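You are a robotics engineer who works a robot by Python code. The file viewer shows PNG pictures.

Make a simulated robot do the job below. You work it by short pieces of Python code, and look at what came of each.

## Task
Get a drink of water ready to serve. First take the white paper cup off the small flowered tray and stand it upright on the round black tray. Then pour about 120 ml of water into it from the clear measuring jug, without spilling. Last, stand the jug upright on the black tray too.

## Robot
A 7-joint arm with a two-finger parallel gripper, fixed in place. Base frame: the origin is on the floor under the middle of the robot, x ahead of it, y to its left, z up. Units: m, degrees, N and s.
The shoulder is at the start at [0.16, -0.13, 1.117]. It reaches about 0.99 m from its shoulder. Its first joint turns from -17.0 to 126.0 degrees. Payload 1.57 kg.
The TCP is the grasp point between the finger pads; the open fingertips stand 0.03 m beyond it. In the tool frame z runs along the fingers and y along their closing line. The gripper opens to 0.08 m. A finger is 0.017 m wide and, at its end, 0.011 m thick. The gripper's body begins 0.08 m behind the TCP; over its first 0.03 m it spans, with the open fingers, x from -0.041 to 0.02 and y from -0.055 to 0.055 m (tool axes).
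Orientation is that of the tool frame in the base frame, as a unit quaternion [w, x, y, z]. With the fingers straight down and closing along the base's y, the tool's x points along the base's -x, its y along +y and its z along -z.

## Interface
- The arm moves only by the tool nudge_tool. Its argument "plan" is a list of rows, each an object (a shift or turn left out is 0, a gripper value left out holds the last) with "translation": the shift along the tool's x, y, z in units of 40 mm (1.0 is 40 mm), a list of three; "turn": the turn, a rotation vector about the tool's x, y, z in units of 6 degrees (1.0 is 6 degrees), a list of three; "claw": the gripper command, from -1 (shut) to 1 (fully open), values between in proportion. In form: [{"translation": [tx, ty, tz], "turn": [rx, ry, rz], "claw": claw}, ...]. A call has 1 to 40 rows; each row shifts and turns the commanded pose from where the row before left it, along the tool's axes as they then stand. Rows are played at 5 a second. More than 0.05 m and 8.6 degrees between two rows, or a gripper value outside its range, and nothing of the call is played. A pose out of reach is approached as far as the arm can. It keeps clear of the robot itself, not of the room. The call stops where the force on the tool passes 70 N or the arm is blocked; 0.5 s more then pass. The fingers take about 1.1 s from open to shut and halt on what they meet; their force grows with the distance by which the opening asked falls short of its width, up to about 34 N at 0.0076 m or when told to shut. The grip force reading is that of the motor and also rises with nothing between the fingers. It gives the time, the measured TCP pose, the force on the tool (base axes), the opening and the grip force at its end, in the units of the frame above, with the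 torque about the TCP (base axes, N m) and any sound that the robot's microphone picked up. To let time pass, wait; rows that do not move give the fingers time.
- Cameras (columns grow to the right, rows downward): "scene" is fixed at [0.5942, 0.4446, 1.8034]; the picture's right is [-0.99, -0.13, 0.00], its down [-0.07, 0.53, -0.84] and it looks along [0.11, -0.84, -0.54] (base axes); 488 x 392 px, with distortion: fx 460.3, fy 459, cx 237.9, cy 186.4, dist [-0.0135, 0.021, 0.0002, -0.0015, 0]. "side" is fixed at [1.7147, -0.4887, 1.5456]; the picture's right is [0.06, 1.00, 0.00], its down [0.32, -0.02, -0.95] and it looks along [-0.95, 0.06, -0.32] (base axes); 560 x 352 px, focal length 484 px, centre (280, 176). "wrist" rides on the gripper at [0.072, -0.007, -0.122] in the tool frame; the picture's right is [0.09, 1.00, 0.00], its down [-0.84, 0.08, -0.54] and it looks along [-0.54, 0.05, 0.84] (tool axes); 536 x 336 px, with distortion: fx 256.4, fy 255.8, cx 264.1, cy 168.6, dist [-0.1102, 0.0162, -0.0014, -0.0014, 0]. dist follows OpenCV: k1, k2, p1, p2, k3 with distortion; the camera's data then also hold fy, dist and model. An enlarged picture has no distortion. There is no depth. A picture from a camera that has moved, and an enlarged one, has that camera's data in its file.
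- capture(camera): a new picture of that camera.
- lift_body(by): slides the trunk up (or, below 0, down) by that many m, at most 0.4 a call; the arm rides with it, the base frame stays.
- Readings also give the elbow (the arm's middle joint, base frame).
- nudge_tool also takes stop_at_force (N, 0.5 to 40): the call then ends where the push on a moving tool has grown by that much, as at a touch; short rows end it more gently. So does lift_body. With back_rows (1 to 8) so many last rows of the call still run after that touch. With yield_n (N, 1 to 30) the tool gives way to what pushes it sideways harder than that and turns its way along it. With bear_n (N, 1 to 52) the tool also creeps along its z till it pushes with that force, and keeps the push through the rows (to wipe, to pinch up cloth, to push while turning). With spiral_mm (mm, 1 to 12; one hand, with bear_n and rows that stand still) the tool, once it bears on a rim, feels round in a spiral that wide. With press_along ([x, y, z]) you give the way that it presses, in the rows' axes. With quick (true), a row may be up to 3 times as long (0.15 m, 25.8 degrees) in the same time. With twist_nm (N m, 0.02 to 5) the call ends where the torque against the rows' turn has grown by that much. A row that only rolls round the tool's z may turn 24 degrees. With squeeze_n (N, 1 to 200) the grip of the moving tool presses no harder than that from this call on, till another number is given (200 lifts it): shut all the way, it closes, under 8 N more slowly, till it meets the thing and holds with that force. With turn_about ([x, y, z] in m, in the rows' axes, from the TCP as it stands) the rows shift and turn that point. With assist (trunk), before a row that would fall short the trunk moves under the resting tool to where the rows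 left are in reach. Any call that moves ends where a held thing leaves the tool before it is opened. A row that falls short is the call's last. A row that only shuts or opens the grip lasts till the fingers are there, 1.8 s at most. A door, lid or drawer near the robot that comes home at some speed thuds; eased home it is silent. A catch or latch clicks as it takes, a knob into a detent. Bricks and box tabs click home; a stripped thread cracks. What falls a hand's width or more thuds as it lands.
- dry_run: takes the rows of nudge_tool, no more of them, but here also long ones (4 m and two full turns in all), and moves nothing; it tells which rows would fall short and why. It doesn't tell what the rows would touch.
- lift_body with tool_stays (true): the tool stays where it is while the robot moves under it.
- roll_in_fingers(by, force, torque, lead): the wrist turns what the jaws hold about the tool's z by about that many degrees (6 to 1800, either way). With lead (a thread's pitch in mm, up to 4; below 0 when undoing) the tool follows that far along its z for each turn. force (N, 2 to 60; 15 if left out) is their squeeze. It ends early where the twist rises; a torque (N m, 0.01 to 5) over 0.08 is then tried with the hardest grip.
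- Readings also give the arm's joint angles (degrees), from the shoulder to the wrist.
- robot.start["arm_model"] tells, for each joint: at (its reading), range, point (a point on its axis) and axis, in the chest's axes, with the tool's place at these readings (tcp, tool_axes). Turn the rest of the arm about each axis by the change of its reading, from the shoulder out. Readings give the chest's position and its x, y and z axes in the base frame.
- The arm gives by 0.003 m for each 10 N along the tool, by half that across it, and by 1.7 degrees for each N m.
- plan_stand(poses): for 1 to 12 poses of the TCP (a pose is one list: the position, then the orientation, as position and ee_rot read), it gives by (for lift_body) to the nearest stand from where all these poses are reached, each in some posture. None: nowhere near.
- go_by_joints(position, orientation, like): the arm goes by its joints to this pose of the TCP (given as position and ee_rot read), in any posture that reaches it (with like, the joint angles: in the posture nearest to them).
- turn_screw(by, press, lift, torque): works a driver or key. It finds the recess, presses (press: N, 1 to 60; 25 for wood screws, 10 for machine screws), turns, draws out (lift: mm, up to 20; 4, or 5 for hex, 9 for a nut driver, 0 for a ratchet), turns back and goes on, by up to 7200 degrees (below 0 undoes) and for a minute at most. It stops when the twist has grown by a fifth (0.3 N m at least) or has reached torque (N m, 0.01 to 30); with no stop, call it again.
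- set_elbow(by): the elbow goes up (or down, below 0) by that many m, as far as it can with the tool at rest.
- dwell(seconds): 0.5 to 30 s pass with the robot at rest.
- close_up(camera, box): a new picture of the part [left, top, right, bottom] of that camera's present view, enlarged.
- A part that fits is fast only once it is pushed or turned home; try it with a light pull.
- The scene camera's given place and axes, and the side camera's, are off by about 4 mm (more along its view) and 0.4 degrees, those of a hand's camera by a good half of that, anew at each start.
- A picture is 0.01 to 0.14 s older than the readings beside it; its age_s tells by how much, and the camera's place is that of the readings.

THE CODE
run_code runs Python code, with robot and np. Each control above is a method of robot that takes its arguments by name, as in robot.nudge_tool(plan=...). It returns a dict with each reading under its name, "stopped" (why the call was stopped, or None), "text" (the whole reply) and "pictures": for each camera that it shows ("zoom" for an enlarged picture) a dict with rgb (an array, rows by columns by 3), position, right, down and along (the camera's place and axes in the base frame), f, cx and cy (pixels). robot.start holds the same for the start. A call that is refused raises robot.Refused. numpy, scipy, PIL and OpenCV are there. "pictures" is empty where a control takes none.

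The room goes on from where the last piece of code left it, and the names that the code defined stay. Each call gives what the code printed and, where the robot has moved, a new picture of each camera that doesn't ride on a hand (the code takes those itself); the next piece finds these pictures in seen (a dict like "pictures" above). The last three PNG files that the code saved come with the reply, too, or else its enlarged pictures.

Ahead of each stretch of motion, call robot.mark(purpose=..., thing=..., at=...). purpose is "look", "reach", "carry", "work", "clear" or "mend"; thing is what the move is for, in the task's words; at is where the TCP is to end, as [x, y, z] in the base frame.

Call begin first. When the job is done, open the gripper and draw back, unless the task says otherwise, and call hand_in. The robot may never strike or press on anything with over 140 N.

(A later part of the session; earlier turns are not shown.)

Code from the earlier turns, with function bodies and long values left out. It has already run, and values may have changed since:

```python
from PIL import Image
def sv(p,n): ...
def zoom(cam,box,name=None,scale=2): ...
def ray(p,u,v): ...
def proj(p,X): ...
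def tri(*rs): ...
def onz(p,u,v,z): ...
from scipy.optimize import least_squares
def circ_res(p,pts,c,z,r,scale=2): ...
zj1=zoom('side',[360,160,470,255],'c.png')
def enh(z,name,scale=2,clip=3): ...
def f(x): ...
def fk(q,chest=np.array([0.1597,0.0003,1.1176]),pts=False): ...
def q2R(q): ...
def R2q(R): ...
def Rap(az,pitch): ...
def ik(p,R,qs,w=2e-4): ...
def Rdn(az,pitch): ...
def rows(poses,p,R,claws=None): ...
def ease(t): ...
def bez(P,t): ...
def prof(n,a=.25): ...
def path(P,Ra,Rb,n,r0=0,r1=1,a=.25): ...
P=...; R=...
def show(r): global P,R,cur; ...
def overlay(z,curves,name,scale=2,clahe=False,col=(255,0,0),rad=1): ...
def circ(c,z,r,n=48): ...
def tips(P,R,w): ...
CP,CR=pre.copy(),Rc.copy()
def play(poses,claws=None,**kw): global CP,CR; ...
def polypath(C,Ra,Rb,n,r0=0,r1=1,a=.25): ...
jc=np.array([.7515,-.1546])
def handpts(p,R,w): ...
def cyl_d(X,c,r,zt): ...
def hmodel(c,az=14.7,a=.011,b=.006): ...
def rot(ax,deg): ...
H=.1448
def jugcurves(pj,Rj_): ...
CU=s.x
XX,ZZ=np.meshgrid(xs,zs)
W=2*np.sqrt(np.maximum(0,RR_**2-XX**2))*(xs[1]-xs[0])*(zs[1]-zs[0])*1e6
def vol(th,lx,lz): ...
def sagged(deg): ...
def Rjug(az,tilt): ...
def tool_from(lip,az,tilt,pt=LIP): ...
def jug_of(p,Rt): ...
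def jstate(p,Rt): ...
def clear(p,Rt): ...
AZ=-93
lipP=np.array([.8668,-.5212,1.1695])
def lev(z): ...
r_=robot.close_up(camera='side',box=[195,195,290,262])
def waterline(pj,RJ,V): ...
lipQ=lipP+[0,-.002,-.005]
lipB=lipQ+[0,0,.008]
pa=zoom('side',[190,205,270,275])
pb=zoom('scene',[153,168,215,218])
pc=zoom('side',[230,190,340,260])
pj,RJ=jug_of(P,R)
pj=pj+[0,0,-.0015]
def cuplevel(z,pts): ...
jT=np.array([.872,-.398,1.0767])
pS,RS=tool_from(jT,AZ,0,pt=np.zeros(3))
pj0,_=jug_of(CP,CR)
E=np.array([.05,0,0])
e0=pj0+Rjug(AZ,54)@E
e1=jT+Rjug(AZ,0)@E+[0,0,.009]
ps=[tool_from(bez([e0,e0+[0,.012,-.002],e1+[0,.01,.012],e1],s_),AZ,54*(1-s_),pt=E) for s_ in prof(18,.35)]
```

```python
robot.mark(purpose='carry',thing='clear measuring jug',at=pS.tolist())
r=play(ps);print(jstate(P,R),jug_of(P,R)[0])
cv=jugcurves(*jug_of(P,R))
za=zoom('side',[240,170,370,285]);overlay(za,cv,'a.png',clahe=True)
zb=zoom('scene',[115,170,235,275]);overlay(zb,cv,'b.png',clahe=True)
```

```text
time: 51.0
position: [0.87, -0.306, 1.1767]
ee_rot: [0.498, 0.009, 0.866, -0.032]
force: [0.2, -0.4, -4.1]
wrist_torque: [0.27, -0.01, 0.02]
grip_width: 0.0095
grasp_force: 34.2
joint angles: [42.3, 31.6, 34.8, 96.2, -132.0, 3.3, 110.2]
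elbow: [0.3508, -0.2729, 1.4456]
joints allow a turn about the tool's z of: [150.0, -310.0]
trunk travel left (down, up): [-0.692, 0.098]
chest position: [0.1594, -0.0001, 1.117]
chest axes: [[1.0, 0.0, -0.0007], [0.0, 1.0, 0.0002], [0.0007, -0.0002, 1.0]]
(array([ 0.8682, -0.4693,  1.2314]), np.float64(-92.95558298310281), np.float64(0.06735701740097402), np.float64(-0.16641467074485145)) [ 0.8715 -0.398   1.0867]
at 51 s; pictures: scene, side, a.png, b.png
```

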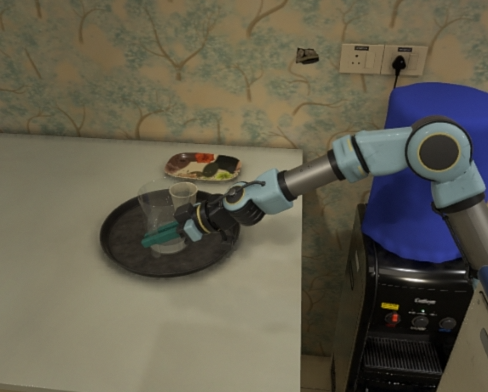

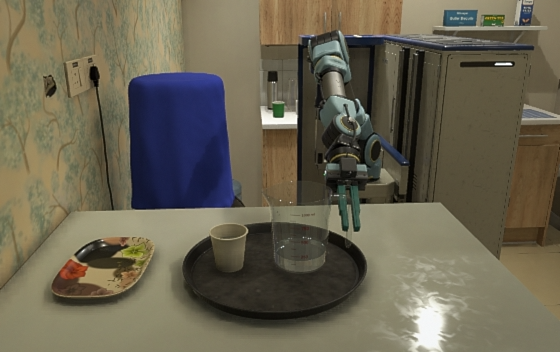

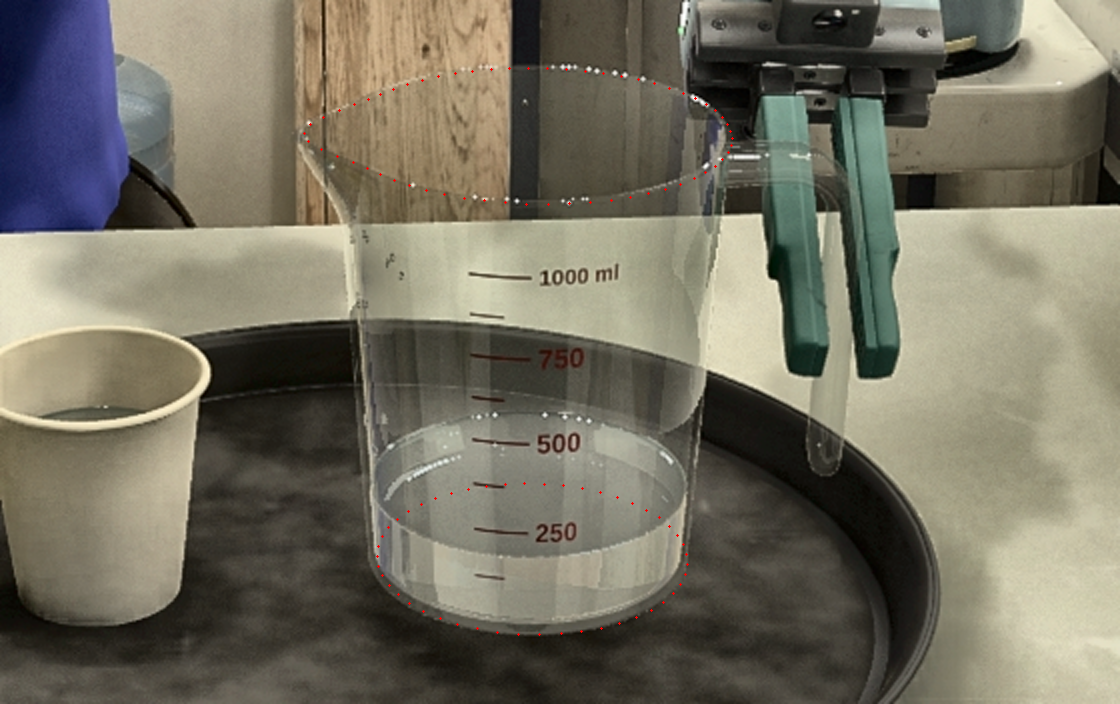

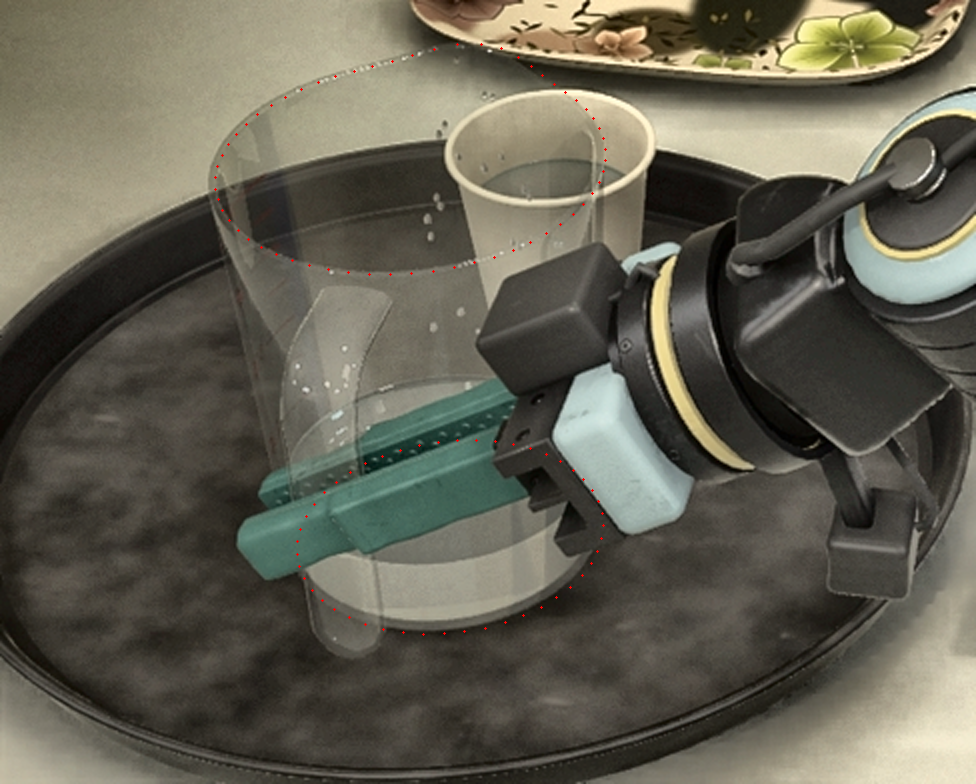

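```python
zl=zoom('side',[268,230,332,276]);
pj,RJ=jug_of(P,R)
overlay(zl,[],'a.png',clahe=True)
im=Image.fromarray(zj1['rgb']).crop((140,175,350,330)).resize((1050,775),Image.BICUBIC);im.save('b.png')
pa=zoom('side',[190,205,270,275]);overlay(pa,[],'c.png')
```

```text
at 51 s; pictures: a.png, b.png, c.png
```

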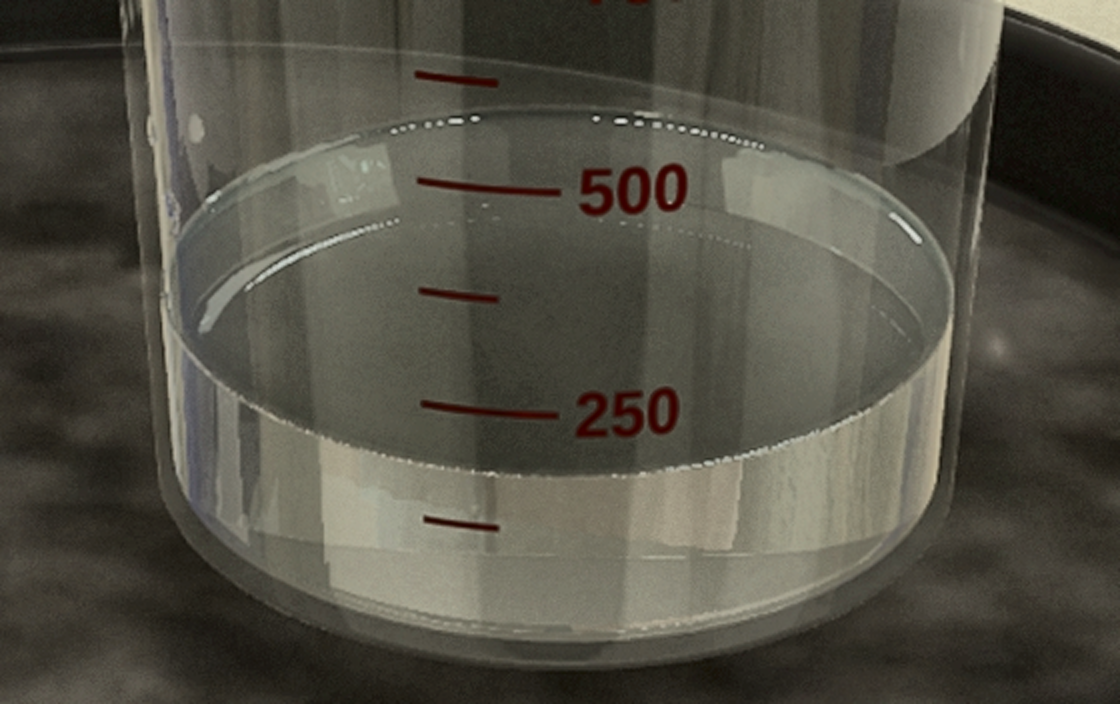

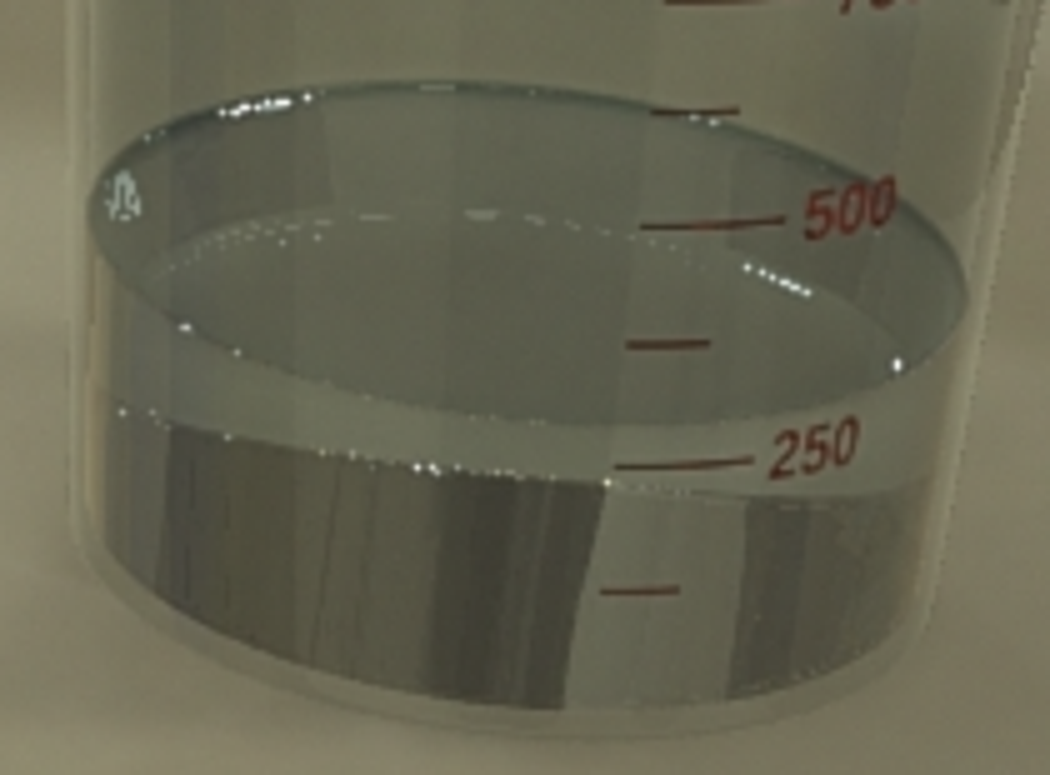

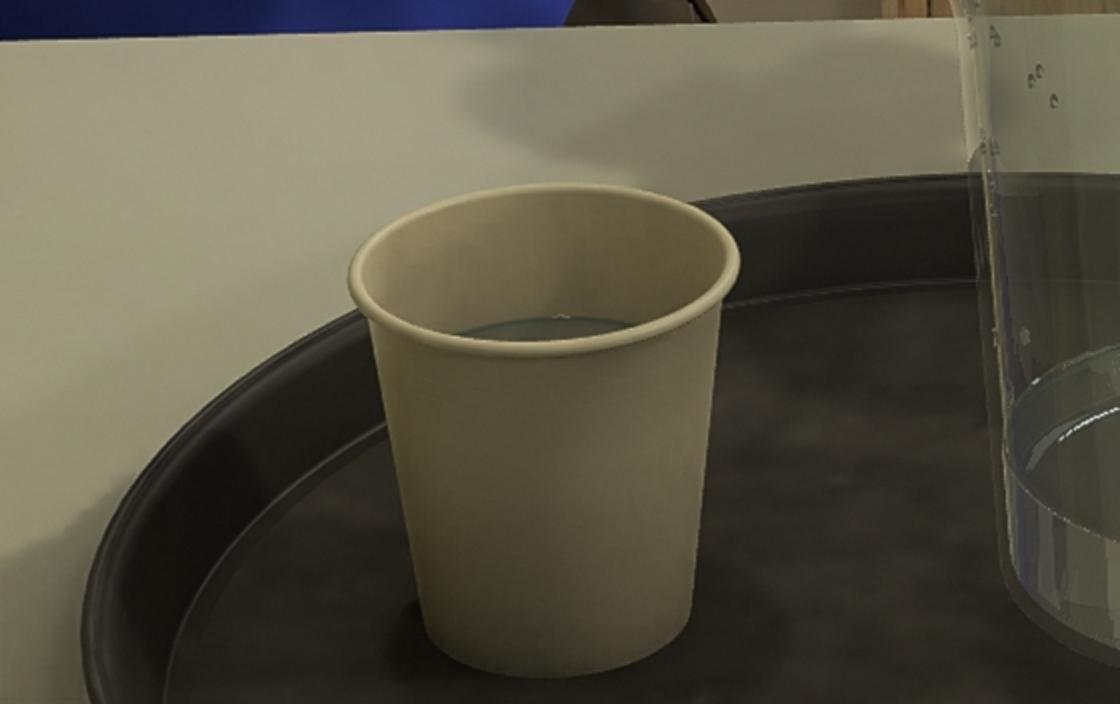

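```python
ps=[(CP+[0,0,-d],CR) for d in (.003,.006,.008,.0095,.0105,.0112)]
r=play(ps,stop_at_force=5);print(jstate(P,R),jug_of(P,R)[0])
za=zoom('side',[240,170,370,285]);overlay(za,[circ(jT[:2],1.0767,.0497)],'a.png',clahe=True)
```

```text
time: 52.4
position: [0.8693, -0.3057, 1.1671]
ee_rot: [0.499, 0.007, 0.866, -0.033]
force: [0.6, 0.9, 0.6]
wrist_torque: [0.21, 0.02, -0.01]
grip_width: 0.0095
grasp_force: 33.8
joint angles: [44.3, 33.2, 37.9, 96.9, -133.3, 5.6, 109.7]
elbow: [0.352, -0.2857, 1.4374]
joints allow a turn about the tool's z of: [150.0, -310.0]
trunk travel left (down, up): [-0.692, 0.098]
chest position: [0.1592, -0.0, 1.1171]
chest axes: [[1.0, 0.0, -0.0005], [0.0, 1.0, 0.0001], [0.0005, -0.0001, 1.0]]
(array([ 0.8679, -0.4688,  1.2224]), np.float64(-92.81087182376443), np.float64(-0.14229051432939133), np.float64(-0.0648312501327788)) [ 0.8712 -0.398   1.0774]
at 52 s; pictures: scene, side, a.png
```

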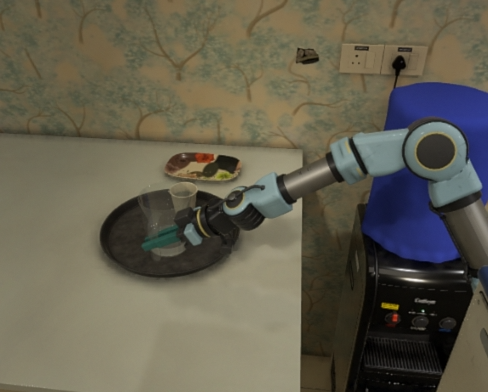

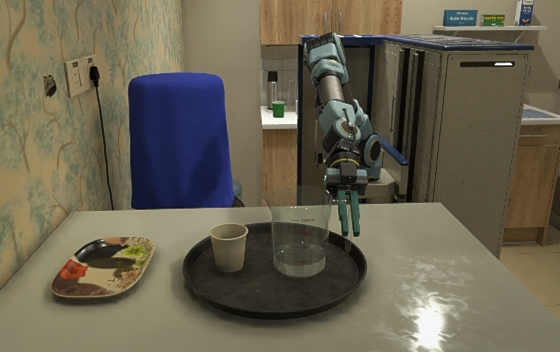

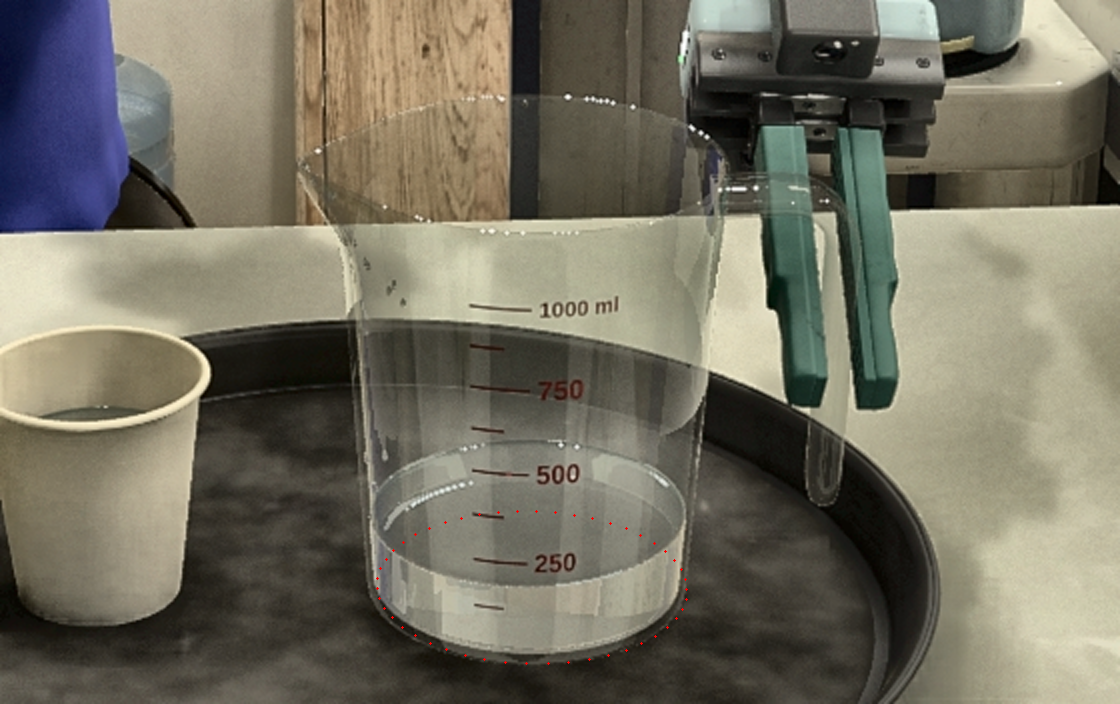

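```python
a1=CP-CR[:,2]*.09
end=CP-CR[:,2]*.19+[0,.02,.05]
robot.mark(purpose='clear',thing='clear measuring jug',at=end.tolist())
C=[CP]+[bez([a1,a1-CR[:,2]*.06,end],t) for t in np.linspace(0,1,100)]
ps=polypath(C,CR,CR,14,a=.4)
cl=[-.3 if np.linalg.norm(p-CP)<.135 else 1 for p,_ in ps]
print([round(cyl_d(handpts(p,R_,.04*(c+1)),jT[:2],.058,1.223),3) for (p,R_),c in zip(ps,cl)])
r=play([(CP,CR)]+ps,[-.3]+cl)
za=zoom('side',[170,170,380,330],'a.png');zb=zoom('scene',[90,145,255,285],'b.png')
zl=zoom('side',[268,234,332,280]);overlay(zl,[],'c.png',clahe=True)
```

```text
[np.float64(0.005), np.float64(0.005), np.float64(0.006), np.float64(0.009), np.float64(0.016), np.float64(0.027), np.float64(0.041), np.float64(0.043), np.float64(0.063), np.float64(0.083), np.float64(0.1), np.float64(0.112), np.float64(0.121), np.float64(0.123)]
time: 56.3
position: [0.7055, -0.2744, 1.3097]
ee_rot: [0.499, 0.009, 0.866, -0.034]
force: [-0.2, 0.1, -0.6]
wrist_torque: [0.0, 0.0, 0.01]
grip_width: 0.0799
grasp_force: 0.1
joint angles: [124.4, 5.7, 108.6, 113.8, -142.1, -11.4, 129.0]
elbow: [0.1775, -0.1761, 1.5193]
joints allow a turn about the tool's z of: [40.0, -320.0]
trunk travel left (down, up): [-0.692, 0.098]
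chest position: [0.159, 0.0002, 1.1172]
chest axes: [[1.0, 0.0001, -0.0003], [-0.0001, 1.0, 0.0], [0.0003, 0.0, 1.0]]
at 56 s; pictures: scene, side, a.png, b.png, c.png
```

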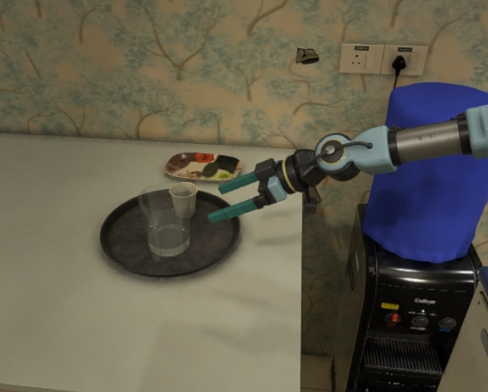

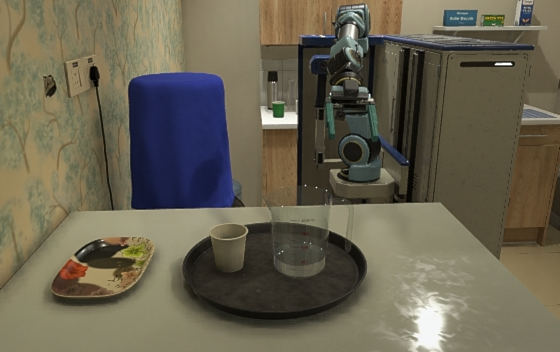

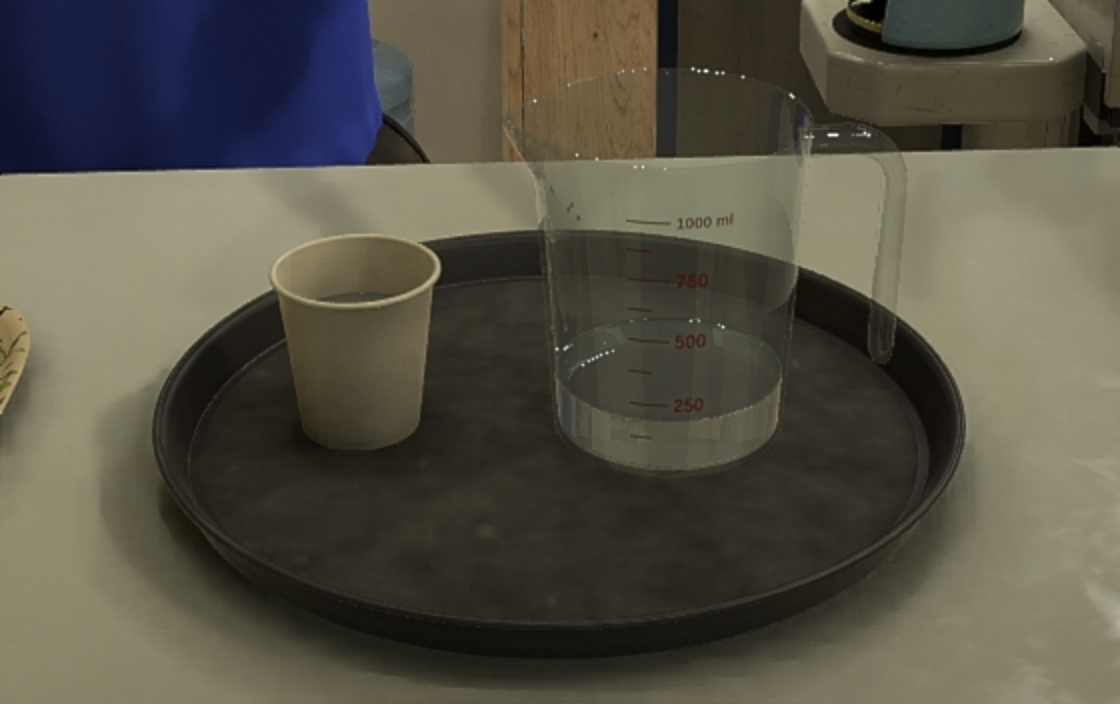

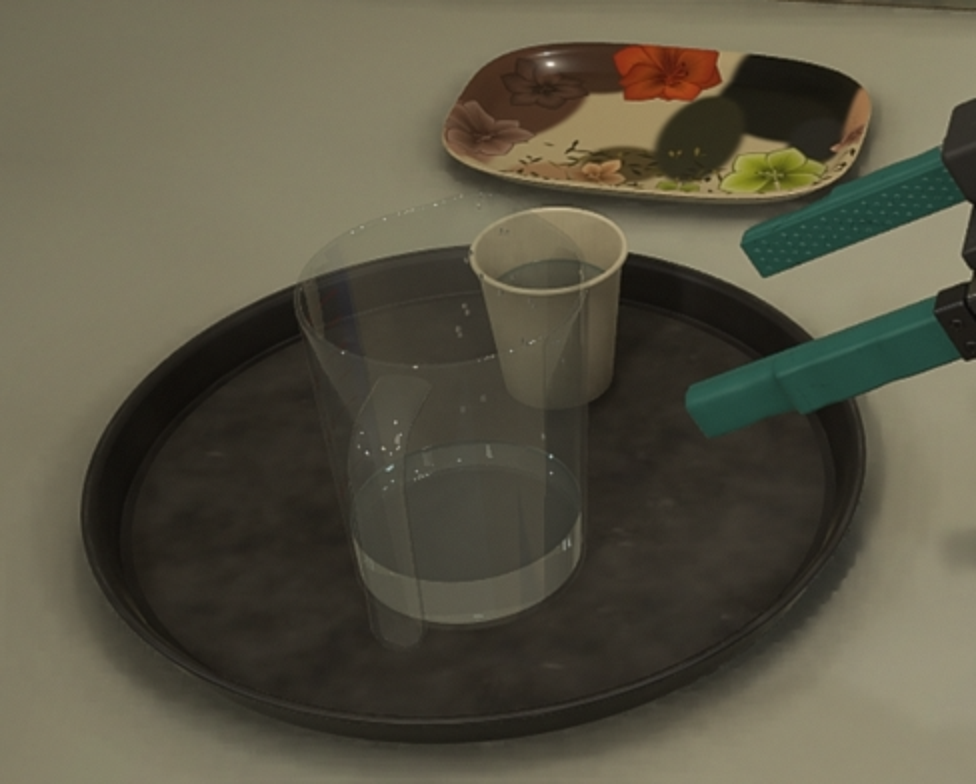

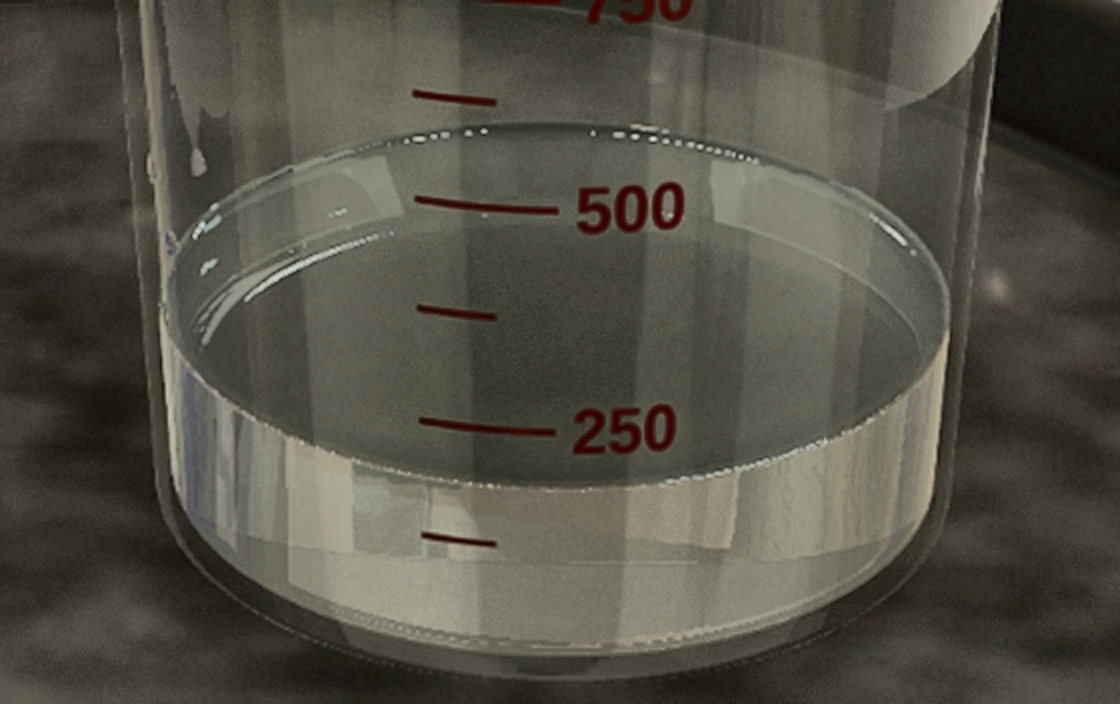

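```python
def redmarks(z):
    a=z['rgb'].astype(float);m=(a[...,0]-a[...,1]*1.0)
    return m
def fit_level(z,marks,wl,c0,zb0,scale):
    # marks: (ml,u,v) on the outer wall; wl: waterline on the inner wall; jug centre and level free
    def zof(ml):
        zz=np.linspace(0,.14,2801);V=np.cumsum(np.pi*(.048+.0646*zz)**2)*(zz[1]-zz[0])*1e6;return np.interp(ml,V,zz)
    def f(x):
        c=[x[0],x[1]];out=[]
        for ml,u,v in marks: out+=circ_res(z,[(u,v)],c,x[2]+zof(ml),.048+.0646*zof(ml)+.0024,scale)
        h=zof(x[3]);out+=circ_res(z,wl,c,x[2]+h,.048+.0646*h+x[4],scale)
        return out+[(x[2]-zb0)*1000]
    s=least_squares(f,[*c0,zb0,230,0.0001],x_scale=[.001,.001,.001,10,.001],diff_step=1e-4);return s.x,np.round(s.fun,1)
wl0=[(89,205),(110,160),(170,122),(300,90),(430,80),(560,87),(700,111),(830,155),(930,218),(967,290),(930,357),(850,398),(740,418),(620,424),(500,419),(370,397),(240,355),(140,297)]
mk0=[(125,640,592),(250,660,467),(375,665,345),(500,690,226),(625,695,112)]
cvt=lambda u,v:(u+700,v+875)
print(fit_level(zj1,[(m,*cvt(u,v)) for m,u,v in mk0],[cvt(*p) for p in wl0],jc,1.0757,5))
wl1=[(166,305),(185,245),(250,187),(380,139),(540,123),(700,136),(830,180),(915,240),(949,315),(920,378),(840,437),(720,474),(560,489),(400,476),(280,434),(195,370)]
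mk1=[(125,460,540),(250,490,430),(375,457,313),(500,490,208),(625,455,98)]
x,res=fit_level(zl,mk1,wl1,jT[:2],1.0788,2);print(x,res)
pa=zoom('side',[198,215,258,275]);pb=zoom('scene',[160,175,208,222])
overlay(pa,[],'a.png',clahe=True);overlay(pb,[],'b.png',clahe=True)
zw=zoom('wrist',[0,0,300,170]);overlay(zw,[],'c.png',clahe=True)
```

```text
(array([  0.7509,  -0.153 ,   1.0757, 284.7513,   0.0006]), array([ 0.1,  0.1, -0. , -0.1, -0.1, -0.1,  0. , -0.1, -0.3, -0.1,  0.1,  0.3,  0.3,  0.3, -0.2, -0.2,  0. , -0.2, -0.2,  0.1,  0.3,  0.3,  0.1,  0. ]))
[  0.8717  -0.3994   1.0788 177.2609   0.0003] [ 0.   0.2 -0.1 -0.  -0.1 -0.1 -0.2 -0.   0.  -0.   0.3  0.  -0.   0.2 -0.2 -0.1 -0.3 -0.1  0.5  0.3 -0.   0. ]
at 56 s; pictures: a.png, b.png, c.png
```

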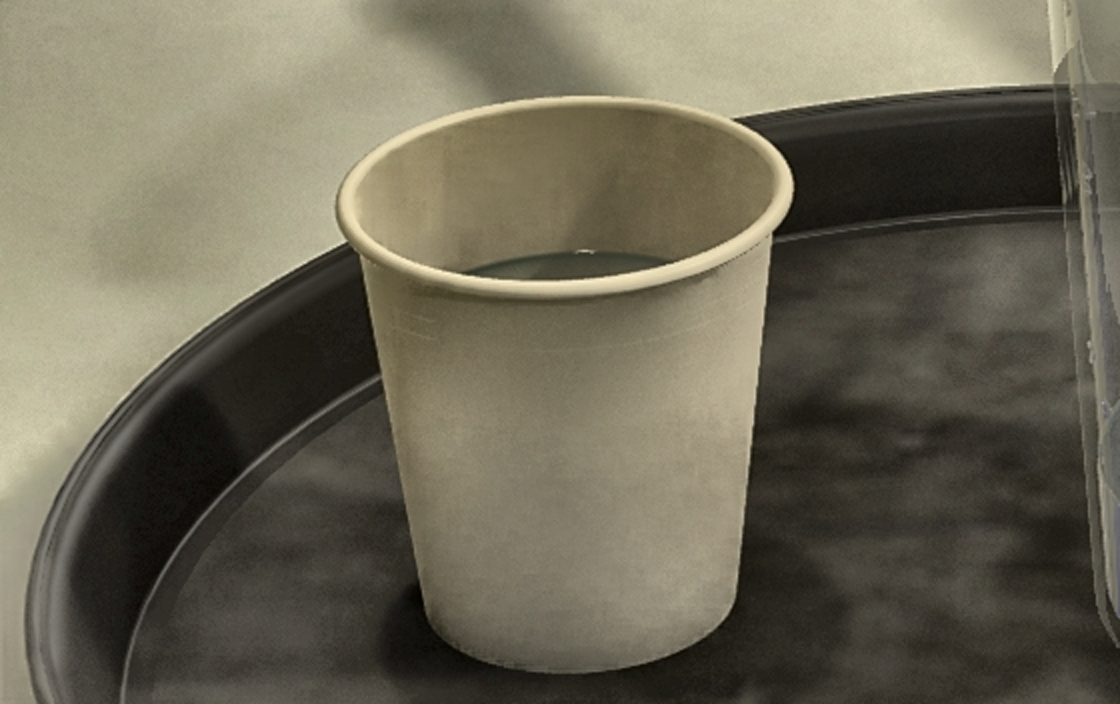

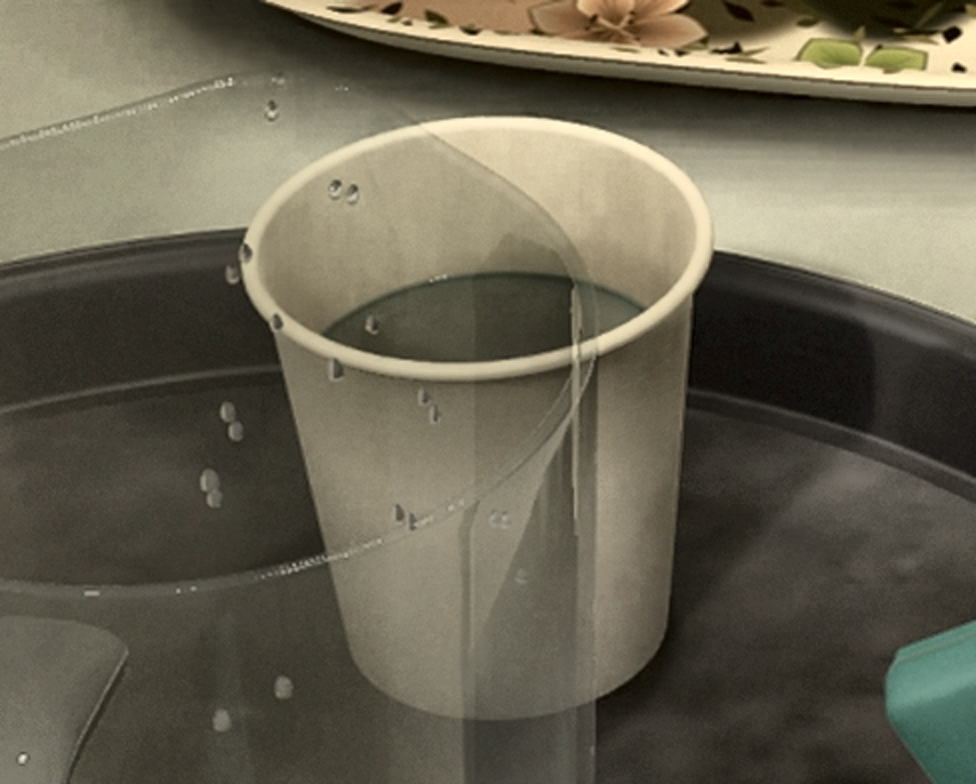

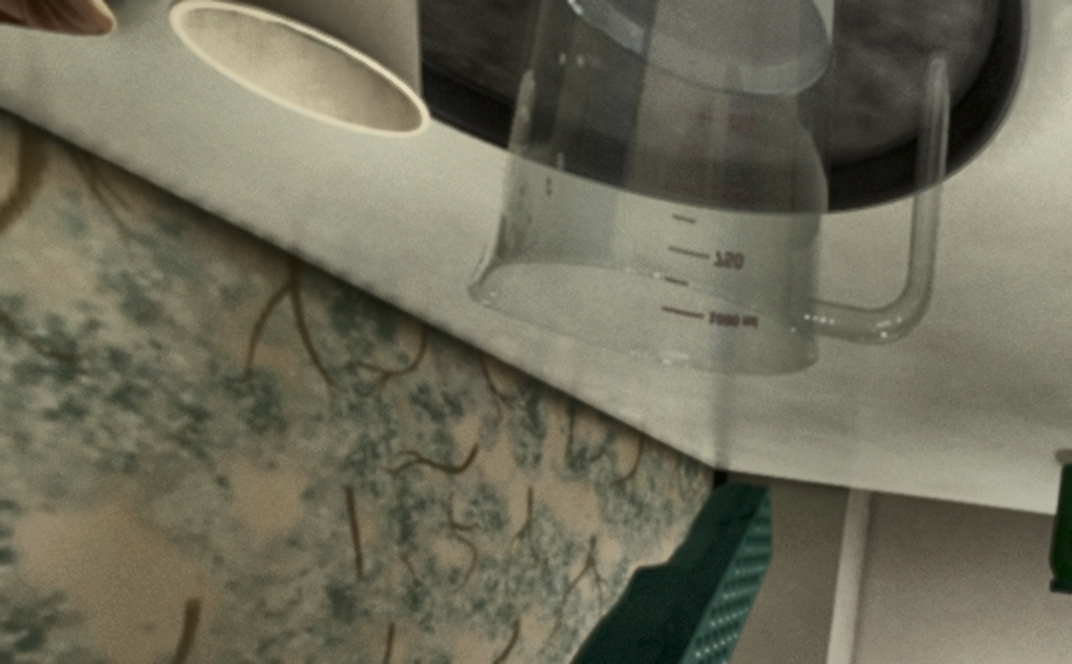

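Request:
hand_in()

```text
Handed in.
```

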